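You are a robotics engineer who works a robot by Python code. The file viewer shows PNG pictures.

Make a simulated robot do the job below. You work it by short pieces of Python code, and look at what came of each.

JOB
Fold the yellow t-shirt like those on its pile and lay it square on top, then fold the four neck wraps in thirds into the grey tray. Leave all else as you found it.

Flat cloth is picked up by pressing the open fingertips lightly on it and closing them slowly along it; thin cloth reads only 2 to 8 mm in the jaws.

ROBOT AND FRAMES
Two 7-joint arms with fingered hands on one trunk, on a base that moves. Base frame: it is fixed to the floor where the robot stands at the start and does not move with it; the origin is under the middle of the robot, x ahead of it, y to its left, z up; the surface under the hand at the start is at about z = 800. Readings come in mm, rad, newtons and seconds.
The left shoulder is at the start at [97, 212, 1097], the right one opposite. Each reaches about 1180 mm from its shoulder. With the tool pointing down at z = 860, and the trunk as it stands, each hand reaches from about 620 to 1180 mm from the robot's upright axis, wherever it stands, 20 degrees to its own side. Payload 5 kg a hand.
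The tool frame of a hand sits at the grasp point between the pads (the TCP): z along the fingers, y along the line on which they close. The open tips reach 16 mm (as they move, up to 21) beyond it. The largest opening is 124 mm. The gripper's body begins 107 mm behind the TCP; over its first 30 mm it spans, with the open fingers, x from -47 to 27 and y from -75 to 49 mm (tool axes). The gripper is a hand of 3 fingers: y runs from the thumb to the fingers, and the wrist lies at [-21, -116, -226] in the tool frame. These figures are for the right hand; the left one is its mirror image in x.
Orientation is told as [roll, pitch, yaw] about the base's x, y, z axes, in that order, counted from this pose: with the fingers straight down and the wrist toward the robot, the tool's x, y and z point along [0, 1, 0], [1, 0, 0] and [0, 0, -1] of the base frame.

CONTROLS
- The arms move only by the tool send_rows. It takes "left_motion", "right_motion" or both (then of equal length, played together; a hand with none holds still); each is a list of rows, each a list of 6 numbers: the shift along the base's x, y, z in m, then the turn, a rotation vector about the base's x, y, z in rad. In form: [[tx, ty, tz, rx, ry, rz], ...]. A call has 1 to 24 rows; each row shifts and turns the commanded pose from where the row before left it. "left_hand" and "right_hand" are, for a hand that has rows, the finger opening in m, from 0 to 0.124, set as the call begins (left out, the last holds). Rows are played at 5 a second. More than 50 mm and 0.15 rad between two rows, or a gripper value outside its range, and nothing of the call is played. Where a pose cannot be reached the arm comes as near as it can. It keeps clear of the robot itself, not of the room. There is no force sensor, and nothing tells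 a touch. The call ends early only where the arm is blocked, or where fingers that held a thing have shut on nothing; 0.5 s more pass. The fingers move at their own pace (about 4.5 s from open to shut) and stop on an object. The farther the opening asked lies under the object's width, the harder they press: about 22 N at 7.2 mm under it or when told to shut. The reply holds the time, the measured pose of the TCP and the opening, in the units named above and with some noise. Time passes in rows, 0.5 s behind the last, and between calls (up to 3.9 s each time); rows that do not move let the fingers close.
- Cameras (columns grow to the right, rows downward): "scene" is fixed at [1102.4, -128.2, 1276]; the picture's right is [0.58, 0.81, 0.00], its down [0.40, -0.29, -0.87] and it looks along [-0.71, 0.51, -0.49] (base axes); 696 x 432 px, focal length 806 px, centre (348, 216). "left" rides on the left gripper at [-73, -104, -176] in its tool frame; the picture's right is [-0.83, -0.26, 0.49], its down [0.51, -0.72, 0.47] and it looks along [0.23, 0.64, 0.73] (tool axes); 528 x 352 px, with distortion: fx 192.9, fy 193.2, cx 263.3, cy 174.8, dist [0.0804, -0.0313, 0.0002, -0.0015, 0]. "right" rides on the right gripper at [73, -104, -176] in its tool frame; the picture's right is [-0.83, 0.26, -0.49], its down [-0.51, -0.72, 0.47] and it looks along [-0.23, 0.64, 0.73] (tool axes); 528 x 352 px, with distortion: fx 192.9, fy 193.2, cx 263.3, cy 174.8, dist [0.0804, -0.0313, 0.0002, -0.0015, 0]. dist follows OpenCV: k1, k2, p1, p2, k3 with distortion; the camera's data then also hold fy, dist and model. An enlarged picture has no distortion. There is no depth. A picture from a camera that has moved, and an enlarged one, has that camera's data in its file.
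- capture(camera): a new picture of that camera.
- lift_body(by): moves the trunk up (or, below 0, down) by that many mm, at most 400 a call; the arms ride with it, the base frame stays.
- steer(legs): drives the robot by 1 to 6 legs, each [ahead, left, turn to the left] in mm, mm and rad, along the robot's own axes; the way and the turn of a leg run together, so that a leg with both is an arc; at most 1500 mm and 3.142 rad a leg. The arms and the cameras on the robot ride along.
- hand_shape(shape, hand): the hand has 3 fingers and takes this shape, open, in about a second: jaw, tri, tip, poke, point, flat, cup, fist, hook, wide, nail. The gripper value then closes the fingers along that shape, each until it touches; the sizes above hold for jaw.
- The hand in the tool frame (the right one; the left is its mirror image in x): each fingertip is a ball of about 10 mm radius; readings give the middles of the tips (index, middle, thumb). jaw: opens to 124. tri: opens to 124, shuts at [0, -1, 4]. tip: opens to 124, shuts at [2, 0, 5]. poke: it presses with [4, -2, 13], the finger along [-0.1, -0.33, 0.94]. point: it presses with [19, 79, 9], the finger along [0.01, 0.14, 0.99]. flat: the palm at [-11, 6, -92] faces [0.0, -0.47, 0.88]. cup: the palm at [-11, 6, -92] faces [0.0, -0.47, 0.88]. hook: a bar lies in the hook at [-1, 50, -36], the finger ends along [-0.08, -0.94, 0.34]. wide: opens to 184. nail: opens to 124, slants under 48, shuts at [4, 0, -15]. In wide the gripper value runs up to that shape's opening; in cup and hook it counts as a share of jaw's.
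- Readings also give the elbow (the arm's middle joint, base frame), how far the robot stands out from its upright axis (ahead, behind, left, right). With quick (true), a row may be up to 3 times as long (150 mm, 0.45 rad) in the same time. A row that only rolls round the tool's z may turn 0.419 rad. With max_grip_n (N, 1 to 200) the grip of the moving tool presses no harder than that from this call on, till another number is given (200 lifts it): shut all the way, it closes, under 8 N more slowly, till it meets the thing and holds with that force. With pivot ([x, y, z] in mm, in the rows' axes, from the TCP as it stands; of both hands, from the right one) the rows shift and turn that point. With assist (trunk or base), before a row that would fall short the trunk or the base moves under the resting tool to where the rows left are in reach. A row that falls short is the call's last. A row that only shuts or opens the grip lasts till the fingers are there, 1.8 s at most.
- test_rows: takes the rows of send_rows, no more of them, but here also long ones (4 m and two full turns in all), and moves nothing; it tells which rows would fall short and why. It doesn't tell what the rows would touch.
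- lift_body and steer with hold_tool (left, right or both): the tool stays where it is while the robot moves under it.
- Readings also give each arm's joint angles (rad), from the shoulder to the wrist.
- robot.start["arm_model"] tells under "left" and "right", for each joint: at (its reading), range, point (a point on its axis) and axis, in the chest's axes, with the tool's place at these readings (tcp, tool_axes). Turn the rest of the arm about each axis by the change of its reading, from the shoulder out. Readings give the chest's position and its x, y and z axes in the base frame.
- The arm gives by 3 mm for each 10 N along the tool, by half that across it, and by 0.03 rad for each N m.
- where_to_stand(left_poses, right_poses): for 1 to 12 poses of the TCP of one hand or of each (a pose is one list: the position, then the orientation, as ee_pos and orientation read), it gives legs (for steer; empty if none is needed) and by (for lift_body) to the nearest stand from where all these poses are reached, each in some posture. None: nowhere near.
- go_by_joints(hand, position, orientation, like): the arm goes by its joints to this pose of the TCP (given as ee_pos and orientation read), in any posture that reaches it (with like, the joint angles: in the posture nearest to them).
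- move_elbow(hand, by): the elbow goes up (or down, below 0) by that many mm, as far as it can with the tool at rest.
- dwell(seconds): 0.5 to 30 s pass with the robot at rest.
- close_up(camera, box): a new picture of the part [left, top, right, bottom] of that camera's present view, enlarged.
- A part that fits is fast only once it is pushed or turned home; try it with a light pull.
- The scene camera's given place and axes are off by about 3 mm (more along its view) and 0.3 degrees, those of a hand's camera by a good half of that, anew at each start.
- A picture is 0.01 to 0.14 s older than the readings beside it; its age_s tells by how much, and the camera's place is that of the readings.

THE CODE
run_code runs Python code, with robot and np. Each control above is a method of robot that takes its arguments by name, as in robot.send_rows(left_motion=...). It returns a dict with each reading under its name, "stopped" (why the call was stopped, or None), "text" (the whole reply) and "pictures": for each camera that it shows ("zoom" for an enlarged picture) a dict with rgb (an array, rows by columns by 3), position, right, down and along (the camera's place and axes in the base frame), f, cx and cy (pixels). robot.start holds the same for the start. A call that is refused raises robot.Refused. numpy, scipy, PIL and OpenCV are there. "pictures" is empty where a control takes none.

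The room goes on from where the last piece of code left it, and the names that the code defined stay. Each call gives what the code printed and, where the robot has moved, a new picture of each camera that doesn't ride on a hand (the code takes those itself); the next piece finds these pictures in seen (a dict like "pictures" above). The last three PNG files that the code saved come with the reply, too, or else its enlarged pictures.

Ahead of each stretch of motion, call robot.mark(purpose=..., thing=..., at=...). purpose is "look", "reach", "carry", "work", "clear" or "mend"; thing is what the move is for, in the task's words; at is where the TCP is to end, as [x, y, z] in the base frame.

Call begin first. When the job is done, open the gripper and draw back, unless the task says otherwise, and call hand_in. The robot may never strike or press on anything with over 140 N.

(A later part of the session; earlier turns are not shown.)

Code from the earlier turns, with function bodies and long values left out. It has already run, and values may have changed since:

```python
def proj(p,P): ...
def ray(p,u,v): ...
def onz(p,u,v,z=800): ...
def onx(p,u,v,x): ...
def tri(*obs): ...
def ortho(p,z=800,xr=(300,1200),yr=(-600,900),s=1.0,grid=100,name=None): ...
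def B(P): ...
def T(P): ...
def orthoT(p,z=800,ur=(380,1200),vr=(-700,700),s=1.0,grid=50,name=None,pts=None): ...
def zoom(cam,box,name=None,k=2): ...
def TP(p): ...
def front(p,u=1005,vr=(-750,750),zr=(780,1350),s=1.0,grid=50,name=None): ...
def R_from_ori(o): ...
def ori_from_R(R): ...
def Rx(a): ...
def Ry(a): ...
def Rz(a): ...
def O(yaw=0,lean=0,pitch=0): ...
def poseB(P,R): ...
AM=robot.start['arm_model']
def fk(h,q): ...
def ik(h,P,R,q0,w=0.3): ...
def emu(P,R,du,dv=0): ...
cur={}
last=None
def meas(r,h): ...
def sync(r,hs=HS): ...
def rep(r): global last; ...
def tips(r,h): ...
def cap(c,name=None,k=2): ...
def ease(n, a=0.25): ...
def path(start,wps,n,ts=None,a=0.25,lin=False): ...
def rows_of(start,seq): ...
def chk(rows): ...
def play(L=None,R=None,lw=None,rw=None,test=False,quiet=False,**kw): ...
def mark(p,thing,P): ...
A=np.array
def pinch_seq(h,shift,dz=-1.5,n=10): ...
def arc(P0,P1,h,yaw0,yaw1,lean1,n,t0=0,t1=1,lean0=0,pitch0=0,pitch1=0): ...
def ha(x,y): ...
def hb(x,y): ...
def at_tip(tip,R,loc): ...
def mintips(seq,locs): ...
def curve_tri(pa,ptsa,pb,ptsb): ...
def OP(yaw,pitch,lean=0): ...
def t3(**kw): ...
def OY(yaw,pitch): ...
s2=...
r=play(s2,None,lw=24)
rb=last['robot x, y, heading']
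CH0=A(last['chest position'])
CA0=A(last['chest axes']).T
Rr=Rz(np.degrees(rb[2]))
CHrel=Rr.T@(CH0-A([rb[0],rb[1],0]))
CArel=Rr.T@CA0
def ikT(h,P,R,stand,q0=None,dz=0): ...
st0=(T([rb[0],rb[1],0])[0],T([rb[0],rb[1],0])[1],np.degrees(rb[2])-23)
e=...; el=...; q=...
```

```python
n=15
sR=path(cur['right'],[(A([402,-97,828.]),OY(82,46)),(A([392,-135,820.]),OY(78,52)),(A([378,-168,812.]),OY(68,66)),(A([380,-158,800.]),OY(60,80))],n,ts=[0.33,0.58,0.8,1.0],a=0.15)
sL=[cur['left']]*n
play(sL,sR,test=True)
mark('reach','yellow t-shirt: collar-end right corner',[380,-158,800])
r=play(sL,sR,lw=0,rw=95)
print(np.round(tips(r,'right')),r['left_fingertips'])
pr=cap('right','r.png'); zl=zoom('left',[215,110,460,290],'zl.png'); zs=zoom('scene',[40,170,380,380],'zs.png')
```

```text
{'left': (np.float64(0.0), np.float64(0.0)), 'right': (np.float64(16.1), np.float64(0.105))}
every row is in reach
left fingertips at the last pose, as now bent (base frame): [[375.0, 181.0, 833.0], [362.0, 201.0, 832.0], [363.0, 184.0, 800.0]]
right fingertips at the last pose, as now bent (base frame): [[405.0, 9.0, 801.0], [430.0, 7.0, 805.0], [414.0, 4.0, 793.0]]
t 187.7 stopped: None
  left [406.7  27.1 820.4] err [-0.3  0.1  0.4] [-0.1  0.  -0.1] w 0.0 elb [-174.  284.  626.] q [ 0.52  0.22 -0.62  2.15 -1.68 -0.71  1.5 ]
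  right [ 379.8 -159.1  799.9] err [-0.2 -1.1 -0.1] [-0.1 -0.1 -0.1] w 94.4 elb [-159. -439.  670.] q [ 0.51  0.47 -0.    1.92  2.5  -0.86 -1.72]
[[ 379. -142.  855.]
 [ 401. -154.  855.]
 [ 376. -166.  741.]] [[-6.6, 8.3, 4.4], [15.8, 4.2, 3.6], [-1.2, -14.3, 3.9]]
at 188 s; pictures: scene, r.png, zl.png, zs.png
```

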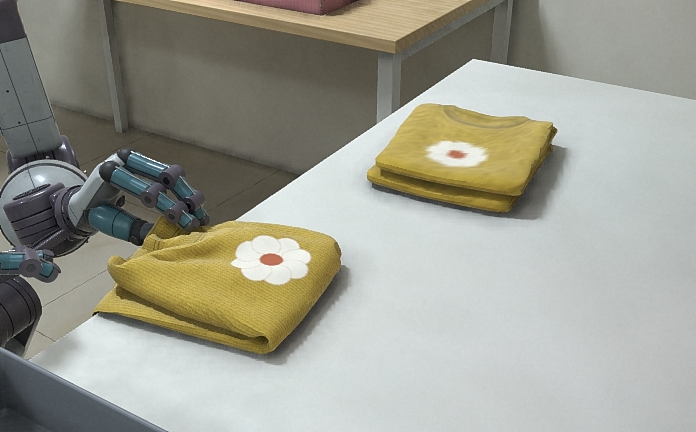

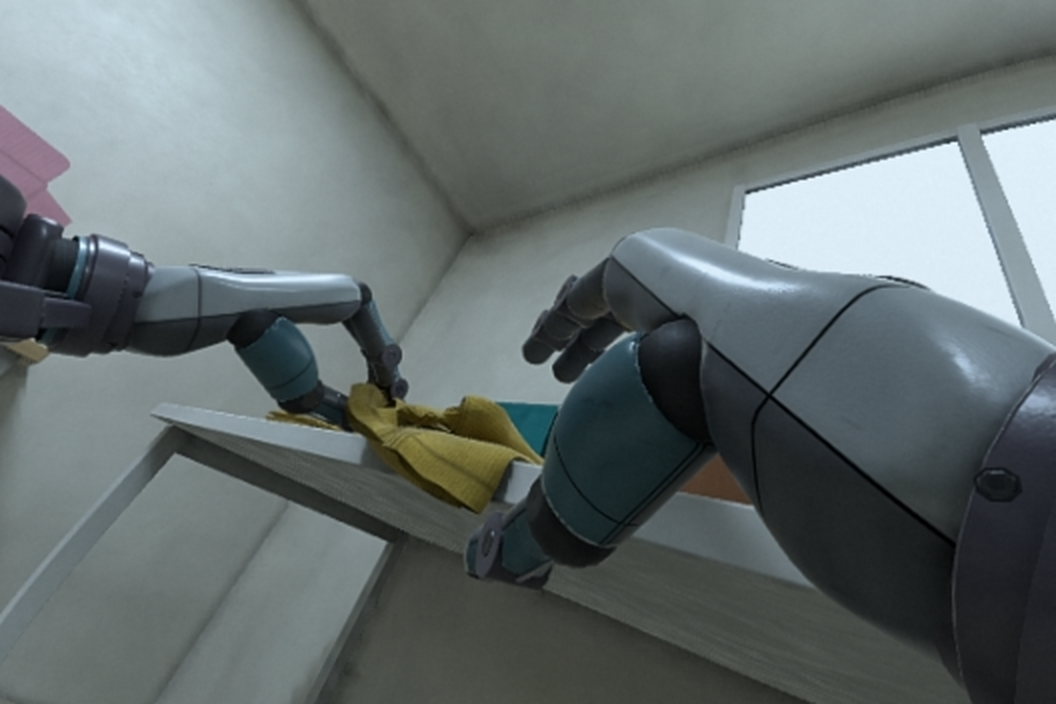

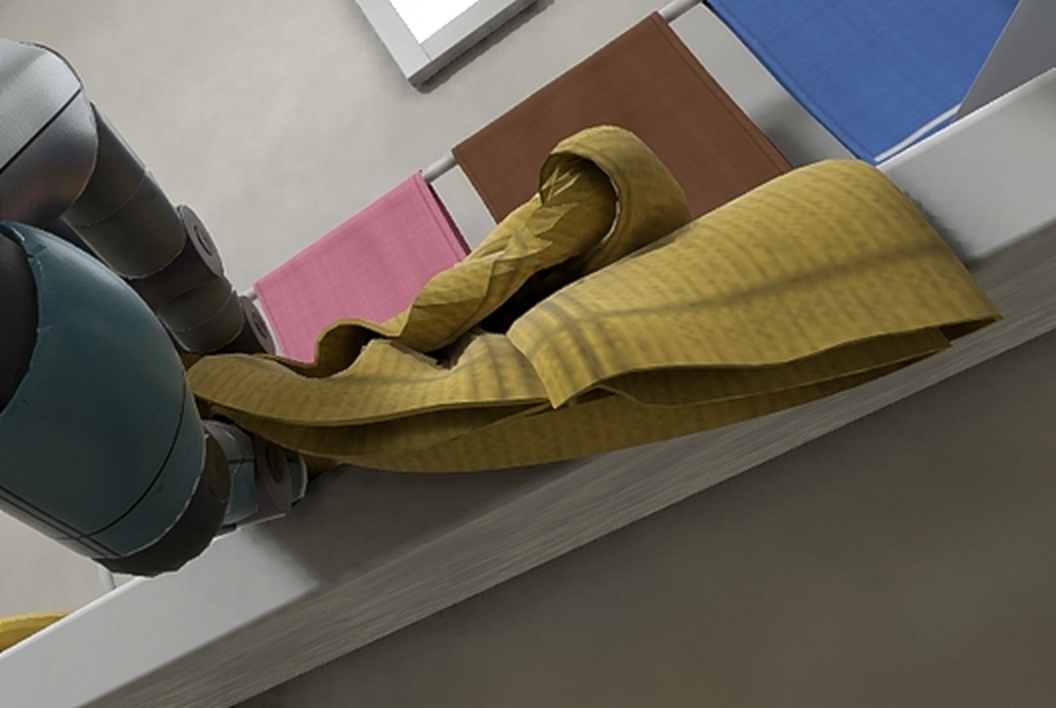

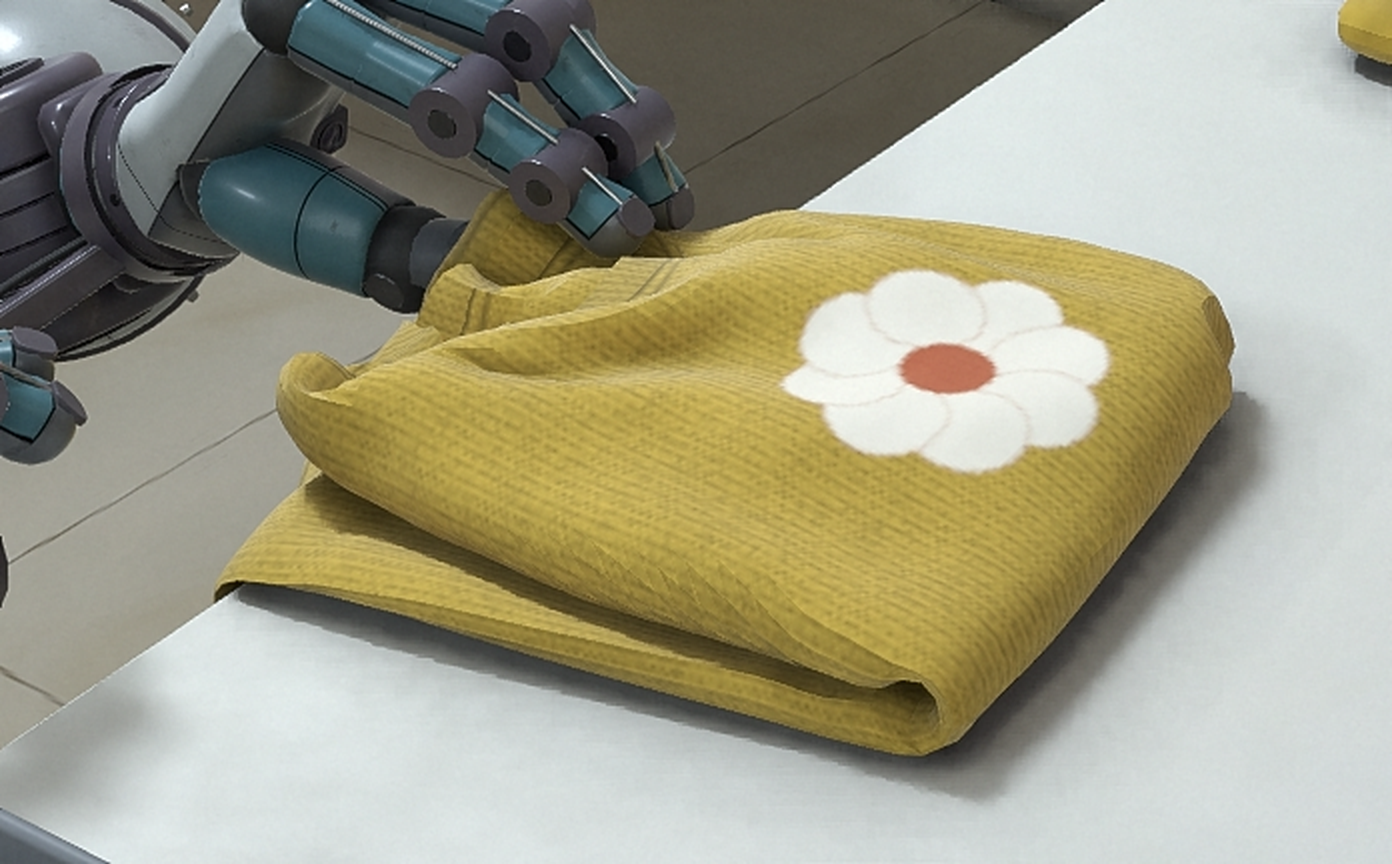

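```python
zr=zoom('right',[160,175,290,275],'zr.png'); zs2=zoom('scene',[85,225,185,300],'zs2.png')
front(zl,400,(-170,110),(720,880),4.5,grid=20,name='f.png')
```

```text
at 188 s; pictures: zr.png, zs2.png, f.png
```

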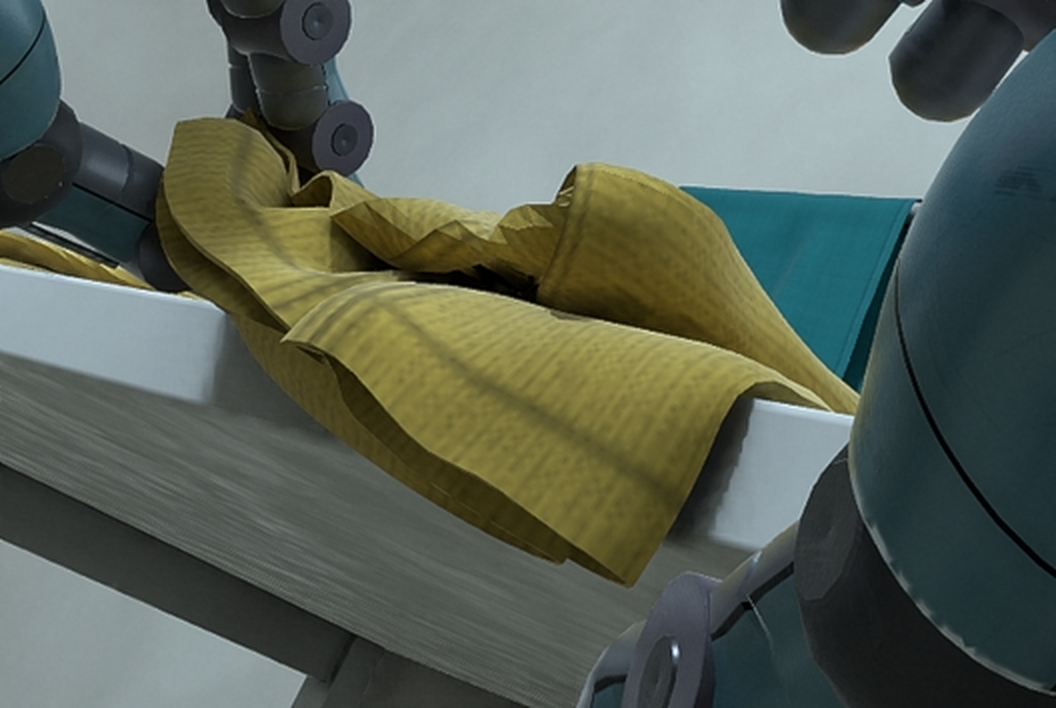

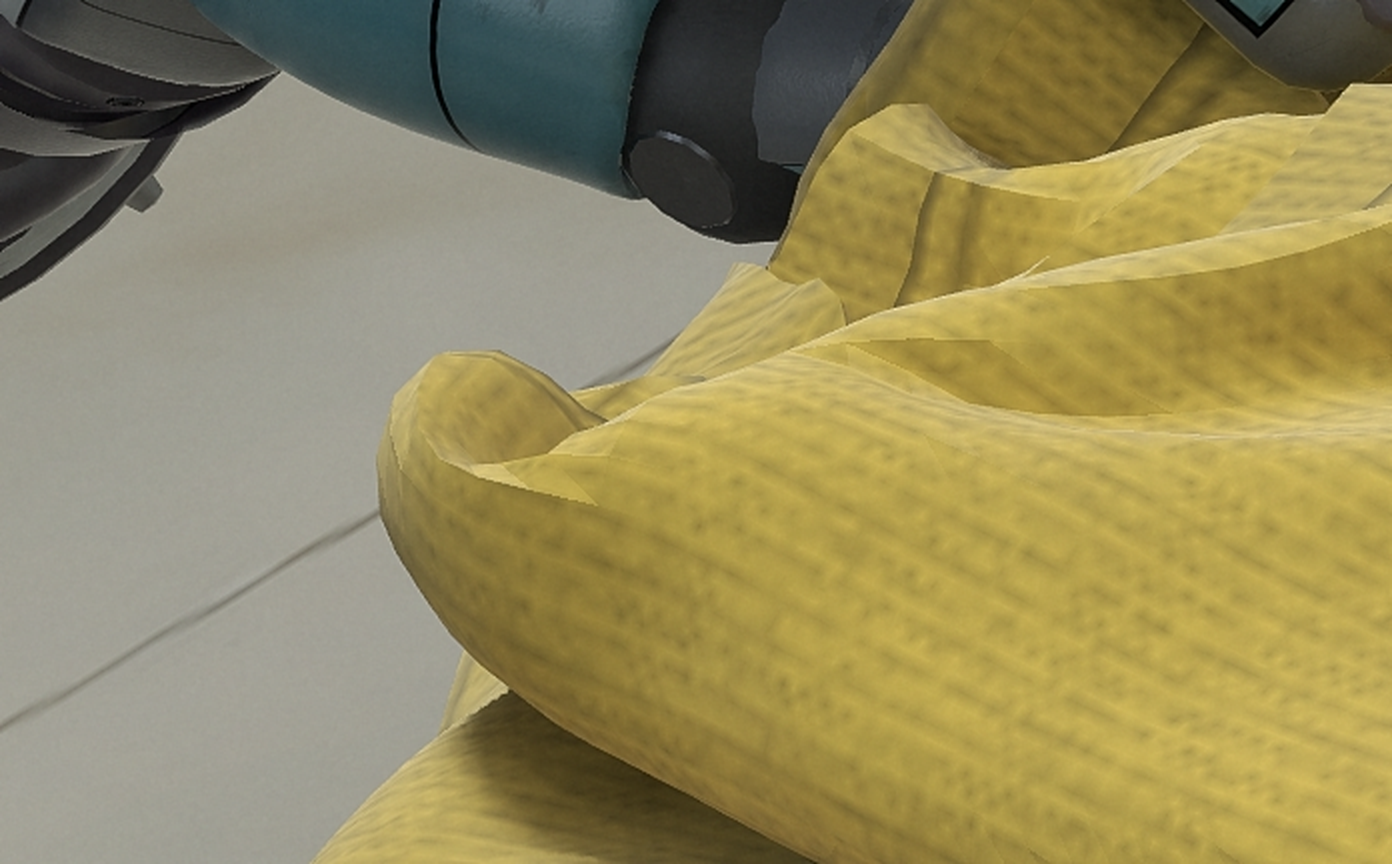

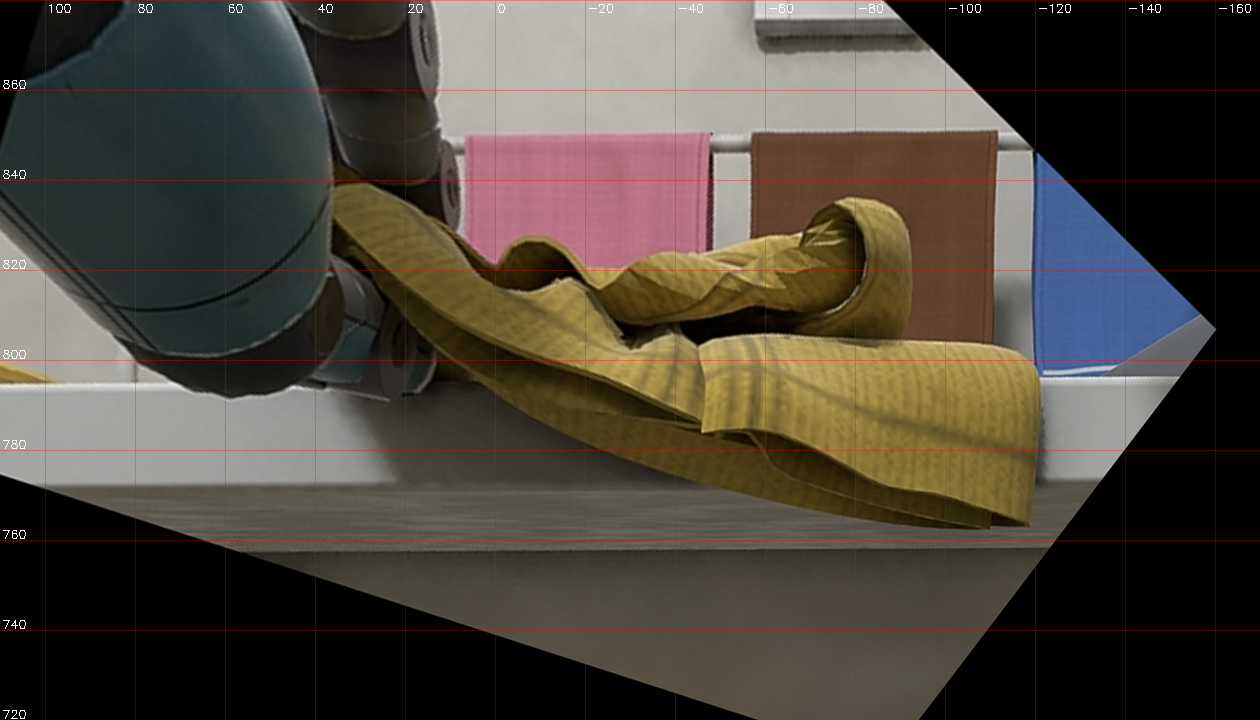

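```python
print('curl tip',t3(zl=(553,152),zr=(577,167)),t3(zr=(577,167),zs2=(490,352)),t3(zl=(553,152),zs2=(490,352)))
print('curl top',t3(zl=(600,127),zr=(625,170)),t3(zl=(600,127),zs2=(440,355)))
print('curl bottom',t3(zl=(590,255),zr=(540,295)))
print('hem corner',t3(zl=(1000,318),zr=(630,585)),t3(zl=(947,345),zr=(565,560)))
print('flap tip',t3(zl=(555,405),zr=(283,343)))
print('hem at table edge',t3(zl=(875,163),zr=(750,395)))
for pt in [(470,470),(590,500),(380,480),(510,690)]:
    print(pt,[np.round(T(onz(zs2,pt[0]/2,pt[1]/2,z))) for z in (815,825,835,845)])
```

```text
curl tip (array([397., -76., 832.]), [1.6, 1.6]) (array([398., -75., 831.]), [0.5, 0.5]) (array([400., -76., 834.]), [0.8, 0.8])
curl top (array([400., -87., 832.]), [1.1, 1.1]) (array([407., -87., 839.]), [2.0, 2.0])
curl bottom (array([409., -70., 809.]), [2.7, 2.7])
hem corner (array([ 411., -121.,  761.]), [2.7, 2.7]) (array([ 405., -110.,  761.]), [2.4, 2.4])
flap tip (array([375., -49., 778.]), [2.2, 2.2])
hem at table edge (array([ 416., -126.,  798.]), [2.4, 2.4])
(470, 470) [array([390., -72., 815.]), array([403., -83., 825.]), array([415., -93., 835.]), array([ 428., -103.,  845.])]
(590, 500) [array([403., -70., 815.]), array([415., -81., 825.]), array([427., -91., 835.]), array([ 440., -101.,  845.])]
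(380, 480) [array([384., -78., 815.]), array([397., -88., 825.]), array([410., -98., 835.]), array([ 422., -108.,  845.])]
(510, 690) [array([419., -96., 815.]), array([ 431., -106.,  825.]), array([ 443., -115.,  835.]), array([ 454., -125.,  845.])]
at 188 s; pictures: none, as the robot has not moved
```

```python
R55=OY(55,80)
sA=path(cur['right'],[(A([385,-95,803.]),R55),(A([418,-43,805.]),R55)],8)
sB=path(sA[-1],[(A([404,-52,806.]),R55),(A([403,-54,806.]),R55)],11,ts=[0.65,1])
sC=path(sB[-1],[(A([404,-100,800.]),OY(58,80))],7)
play(None,sA+sB+sC,test=True)
mark('reach','yellow t-shirt: collar-end right corner',[404,-100,800])
r=play(None,sA); print(np.round(tips(r,'right')))
if not r['stopped']:
    r=play(None,sB,rw=36); print(np.round(tips(r,'right')))
zl=zoom('left',[215,100,460,290],'zl.png'); zs=zoom('scene',[40,170,260,330],'zs.png'); zr=zoom('right',[150,150,330,290],'zr.png')
```

```text
{'right': (np.float64(19.3), np.float64(0.026))}
every row is in reach
right fingertips at the last pose, as now bent (base frame): [[405.0, 81.0, 855.0], [430.0, 77.0, 855.0], [410.0, 58.0, 741.0]]
t 189.7 stopped: None
  left [406.7  27.3 820.7] err [-0.3  0.3  0.7] [-0.1  0.  -0.1] w 0.0 elb [-174.  284.  626.] q [ 0.52  0.22 -0.62  2.15 -1.69 -0.71  1.5 ]
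  right [417.8 -43.1 805.7] err [-0.2 -0.1  0.7] [-0.2 -0.   0. ] w 94.4 elb [-120. -376.  645.] q [ 0.6   0.34 -0.18  1.94  2.34 -0.63 -1.75]
[[419. -26. 861.]
 [439. -40. 861.]
 [414. -49. 747.]]
t 192.1 stopped: None
  left [406.7  27.3 820.4] err [-0.3  0.3  0.4] [-0.1  0.  -0.1] w 0.0 elb [-174.  284.  626.] q [ 0.52  0.22 -0.62  2.15 -1.69 -0.71  1.5 ]
  right [402.9 -54.6 805.8] err [-0.1 -0.6 -0.2] [-0.2  0.  -0.1] w 22.4 elb [-138. -381.  646.] q [ 0.56  0.35 -0.16  1.97  2.34 -0.64 -1.75]
[[402. -43. 823.]
 [419. -57. 824.]
 [402. -55. 784.]]
at 192 s; pictures: scene, zl.png, zs.png, zr.png
```

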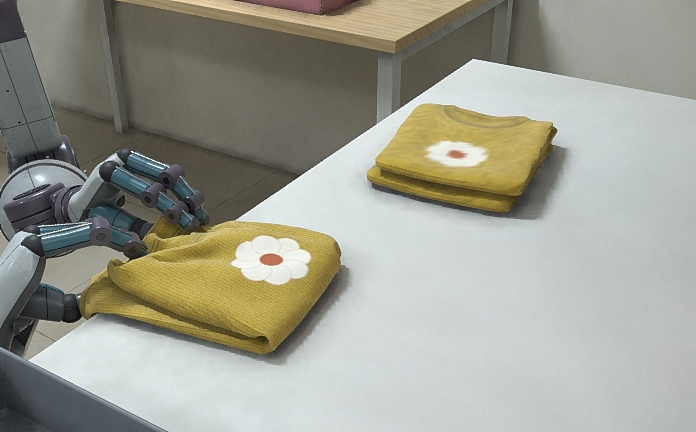

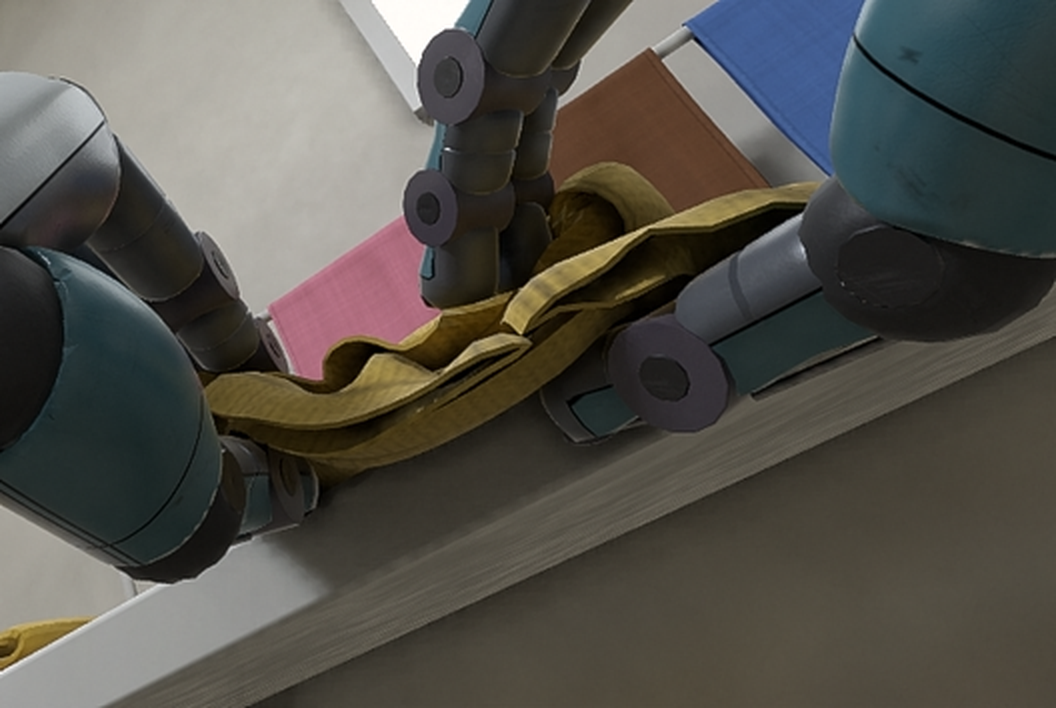

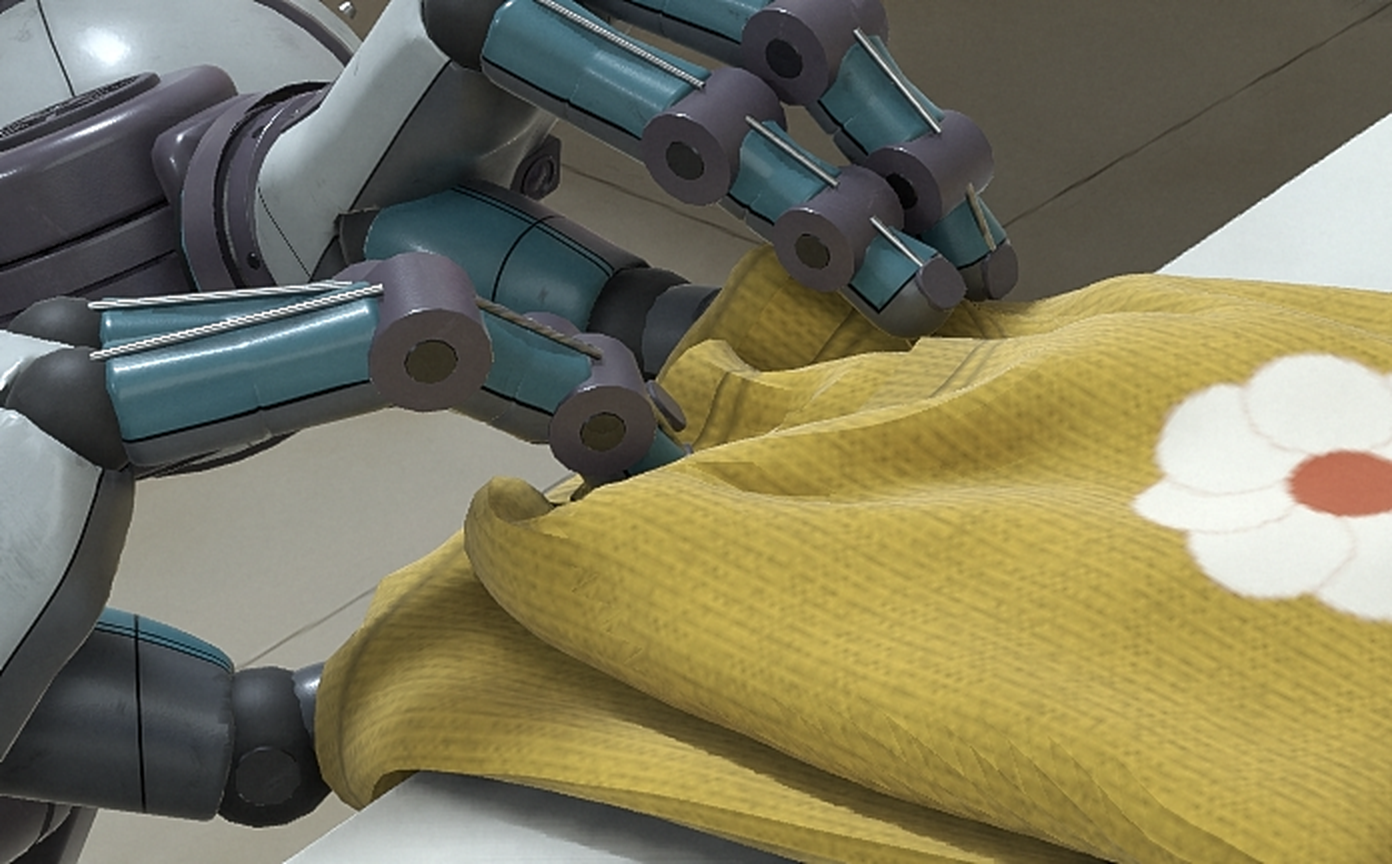

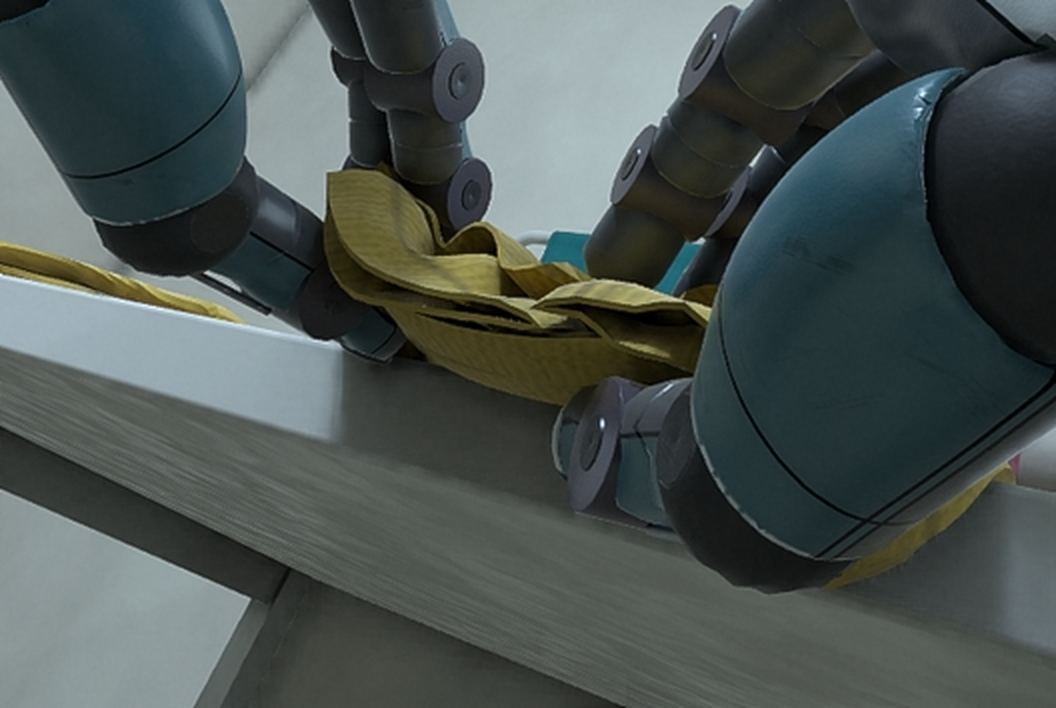

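```python
zl2=zoom('left',[320,150,420,225],'zl2.png'); zr2=zoom('right',[205,195,295,260],'zr2.png')
```

```text
at 192 s; pictures: zl2.png, zr2.png
```

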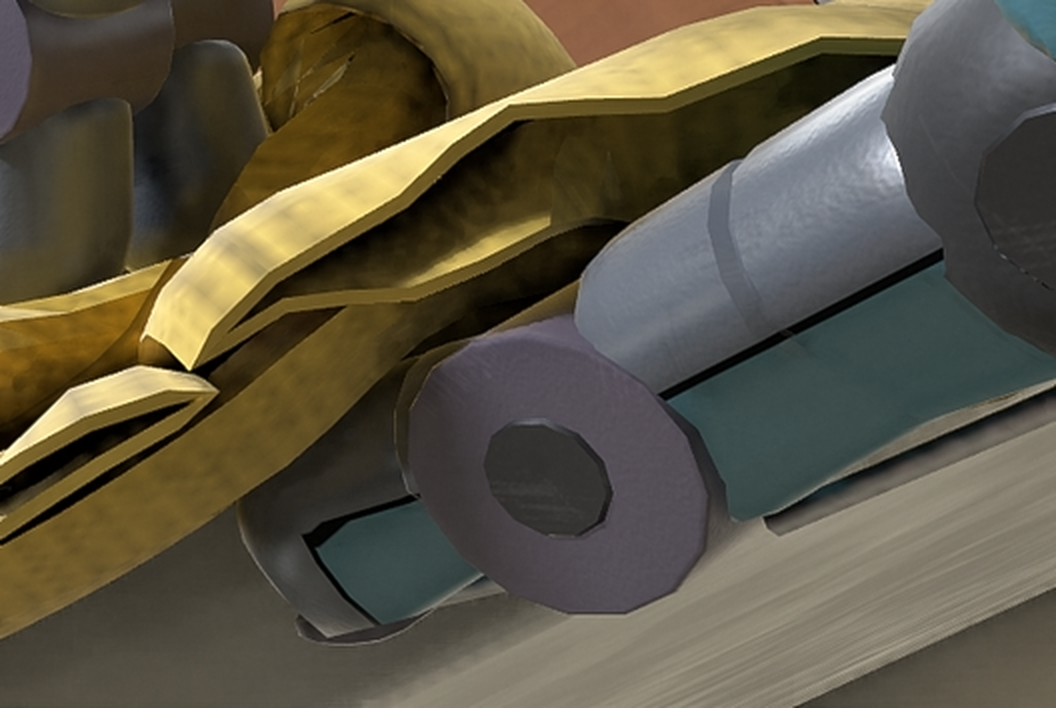

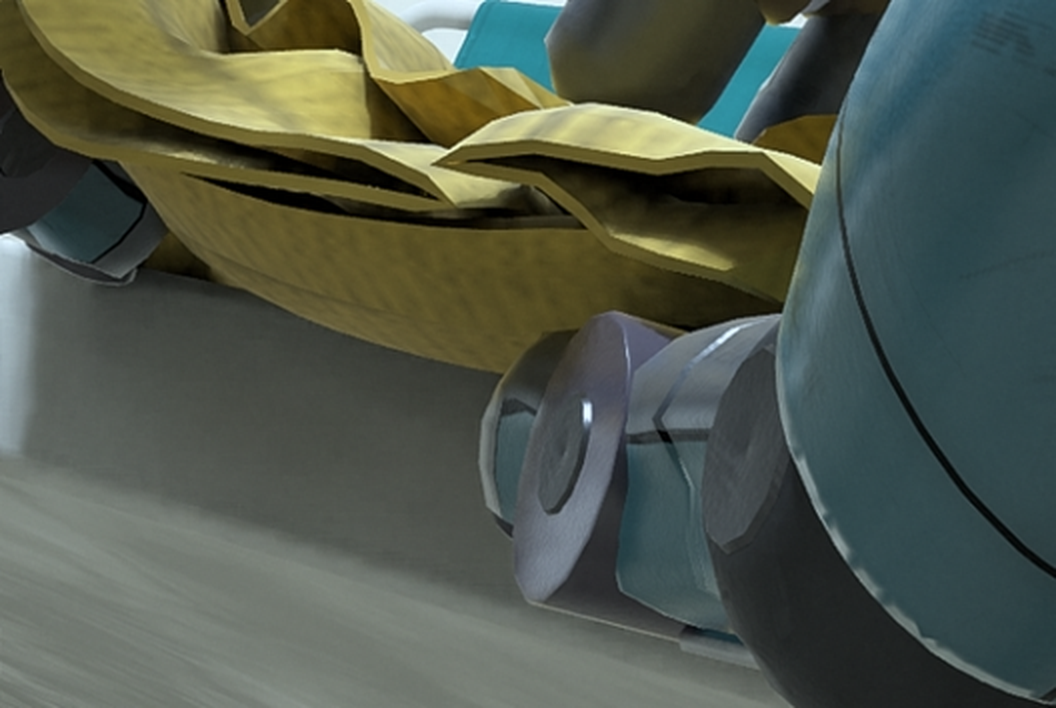

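```python
sC=path(cur['right'],[(A([405,-98,806.]),OY(58,80))],7)
r=play(None,sC); print(np.round(tips(r,'right')))
zl=zoom('left',[215,100,460,290],'zl.png'); zs=zoom('scene',[30,170,360,380],'zs.png'); zr=zoom('right',[150,150,330,290],'zr.png')
```

```text
t 194.0 stopped: None
  left [406.6  27.3 820.5] err [-0.4  0.3  0.5] [-0.1  0.  -0.1] w 0.0 elb [-174.  284.  625.] q [ 0.52  0.22 -0.62  2.15 -1.68 -0.71  1.49]
  right [404.6 -98.6 806.1] err [-0.4 -0.6  0.1] [-0.2 -0.1 -0.3] w 23.0 elb [-133. -409.  655.] q [ 0.57  0.41 -0.1   1.93  2.41 -0.74 -1.72]
[[ 403.  -87.  823.]
 [ 421. -100.  825.]
 [ 404.  -99.  784.]]
at 194 s; pictures: scene, zl.png, zs.png, zr.png
```

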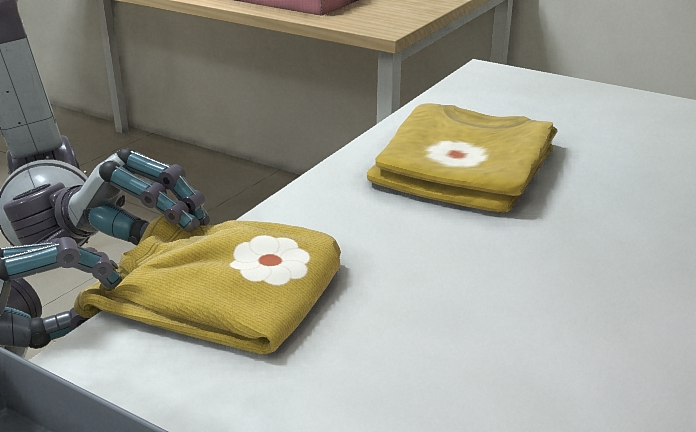

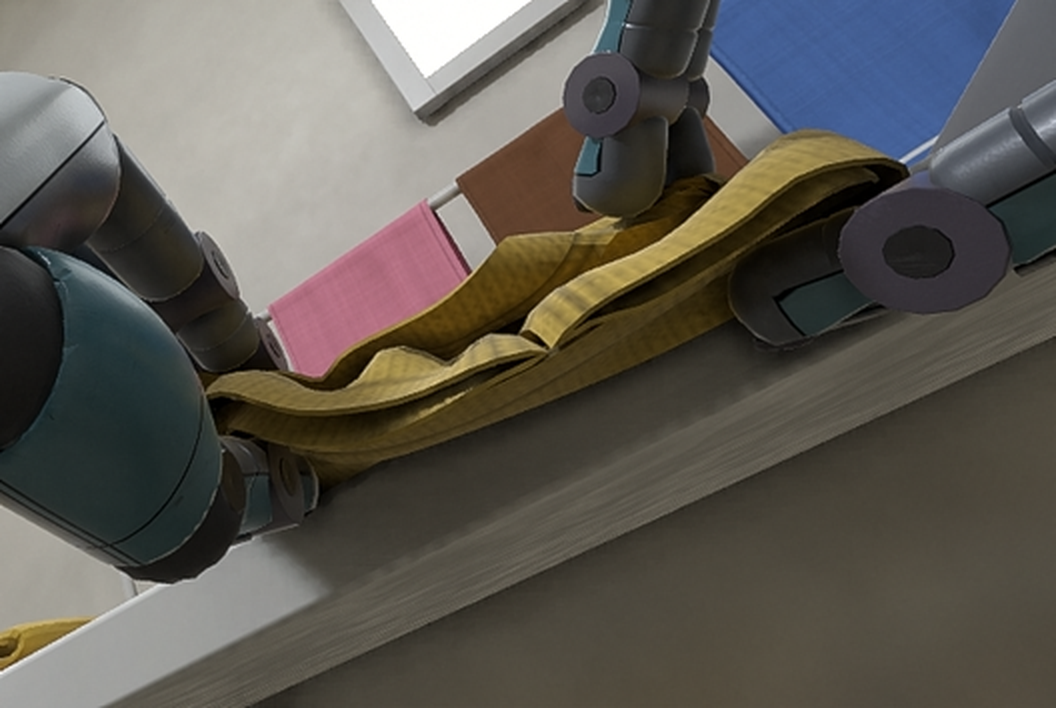

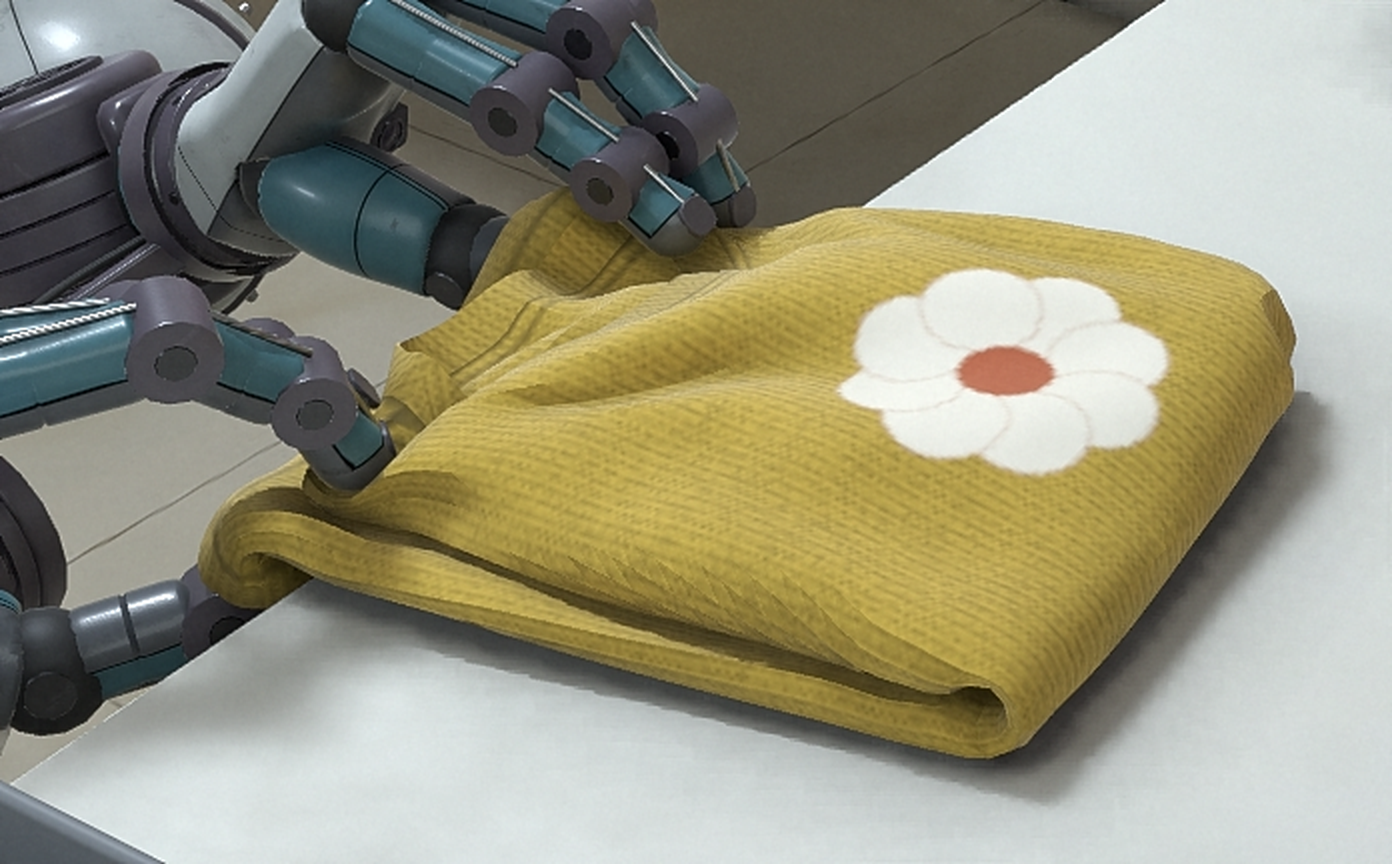

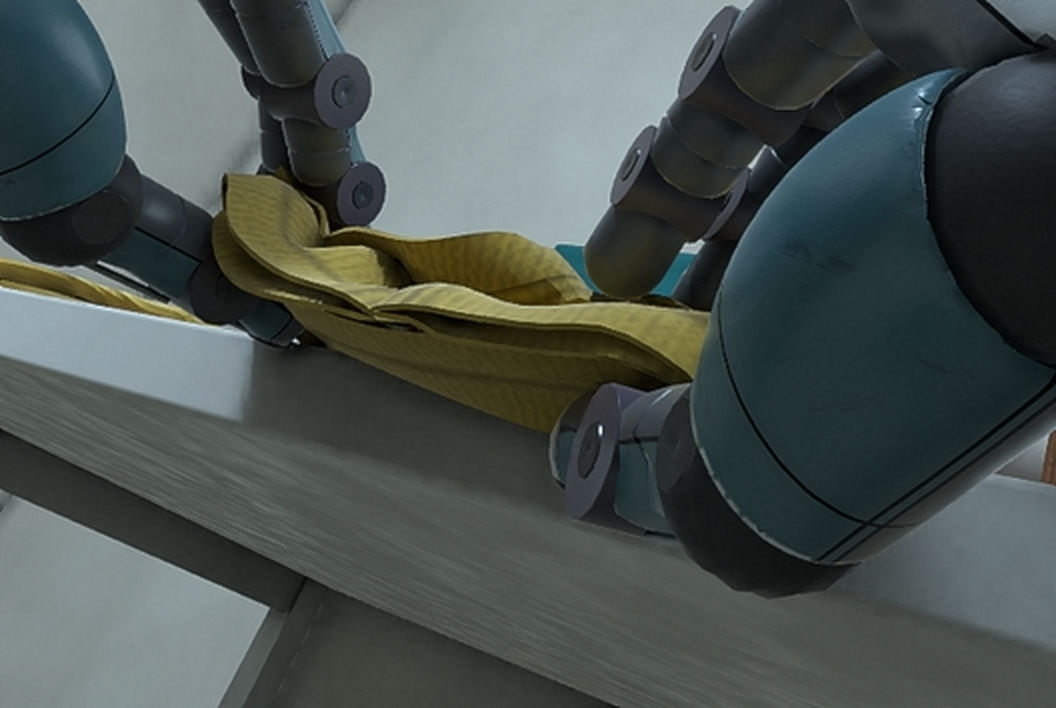

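```python
R58=OY(60,76)
sD=path(cur['right'],[(A([408,-97,830.]),OY(58,79)),(A([413,-95,843.]),R58),(A([429,-86,843.]),R58)],8,ts=[0.35,0.6,1])
mark('reach','yellow t-shirt: collar-end right corner',[427,-88,826])
r=play(None,sD,rw=42); print(np.round(tips(r,'right')))
zl=zoom('left',[215,100,460,290],'zl.png'); zs=zoom('scene',[30,170,360,380],'zs.png'); zr=zoom('right',[150,150,330,290],'zr.png')
```

```text
t 196.1 stopped: None
  left [406.7  27.3 820.5] err [-0.3  0.3  0.5] [-0.1  0.  -0.1] w 0.0 elb [-174.  284.  626.] q [ 0.52  0.22 -0.62  2.15 -1.69 -0.71  1.5 ]
  right [428.6 -86.8 843.4] err [-0.4 -0.8  0.4] [-0.2  0.1 -0.3] w 41.5 elb [ -84. -450.  681.] q [ 0.68  0.51 -0.18  1.96  2.37 -0.64 -1.58]
[[428. -72. 873.]
 [448. -84. 872.]
 [426. -91. 812.]]
at 196 s; pictures: scene, zl.png, zs.png, zr.png
```

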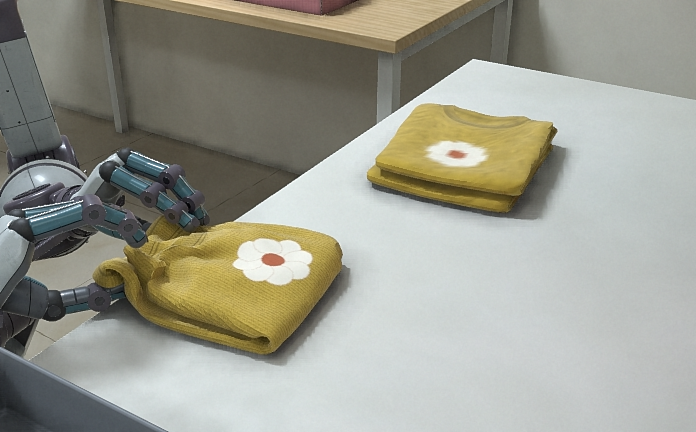

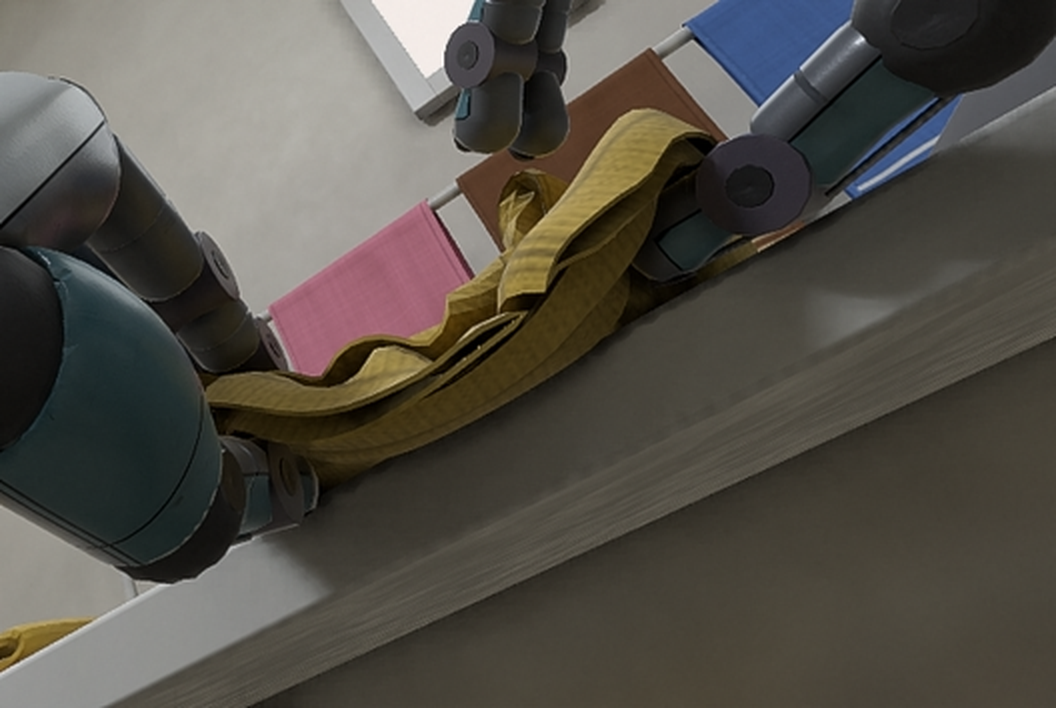

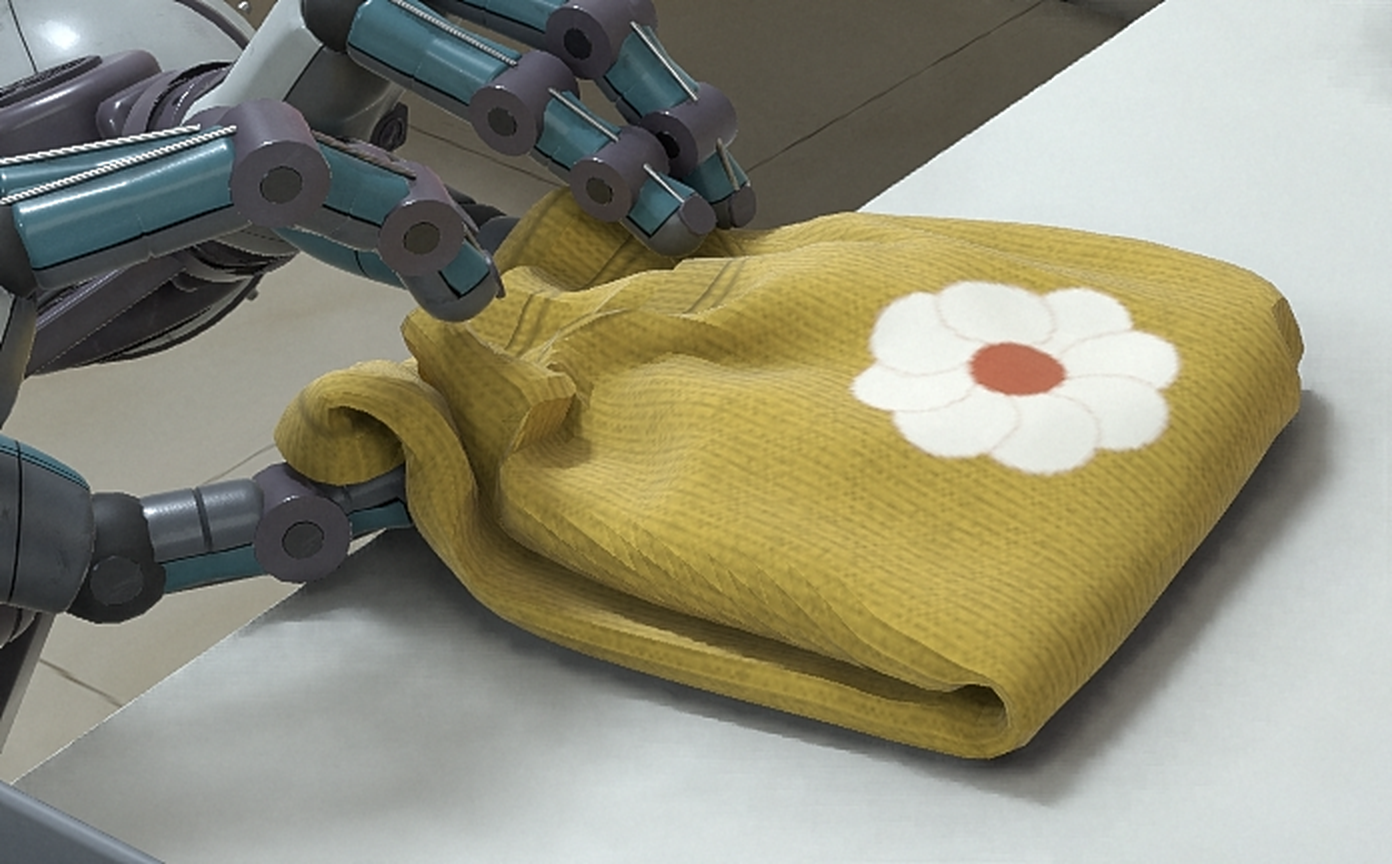

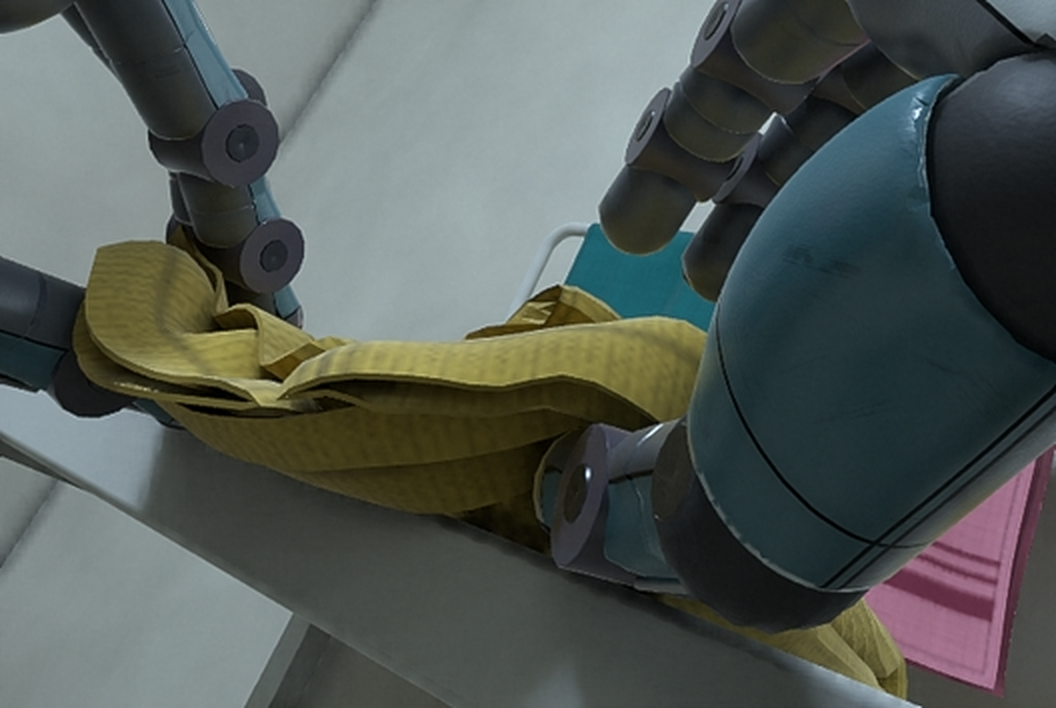

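```python
print('peak',t3(zl=(525,170),zr=(560,287)),t3(zl=(525,170),zs=(410,312)),t3(zr=(560,287),zs=(410,312)))
print('hem corner',t3(zl=(715,140),zs=(280,455)))
print('hem top',t3(zl=(640,110),zs=(340,372)))
for pt in [(560,375),(575,400),(520,450),(500,510),(470,480),(480,600)]:
    print(pt,[np.round(T(onz(zs,pt[0]/2,pt[1]/2,z))) for z in (805,815,825,835,845)])
zs2=zoom('scene',[85,225,195,320],'zs2.png')
```

```text
peak (array([411., -73., 846.]), [1.0, 1.0]) (array([411., -73., 847.]), [0.1, 0.1]) (array([411., -73., 846.]), [0.8, 0.8])
hem corner (array([ 399., -109.,  821.]), [0.5, 0.5])
hem top (array([ 421., -105.,  849.]), [0.9, 0.9])
(560, 375) [array([414., -29., 805.]), array([426., -40., 815.]), array([437., -51., 825.]), array([449., -62., 835.]), array([461., -73., 845.])]
(575, 400) [array([425., -36., 805.]), array([437., -47., 815.]), array([448., -58., 825.]), array([460., -69., 835.]), array([471., -80., 845.])]
(520, 450) [array([429., -61., 805.]), array([441., -71., 815.]), array([452., -81., 825.]), array([463., -92., 835.]), array([ 475., -102.,  845.])]
(500, 510) [array([443., -83., 805.]), array([455., -93., 815.]), array([ 466., -103.,  825.]), array([ 477., -112.,  835.]), array([ 488., -122.,  845.])]
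(470, 480) [array([428., -77., 805.]), array([439., -87., 815.]), array([451., -97., 825.]), array([ 462., -107.,  835.]), array([ 474., -117.,  845.])]
(480, 600) [array([ 465., -112.,  805.]), array([ 476., -122.,  815.]), array([ 487., -131.,  825.]), array([ 497., -140.,  835.]), array([ 508., -149.,  845.])]
at 196 s; pictures: zs2.png
```

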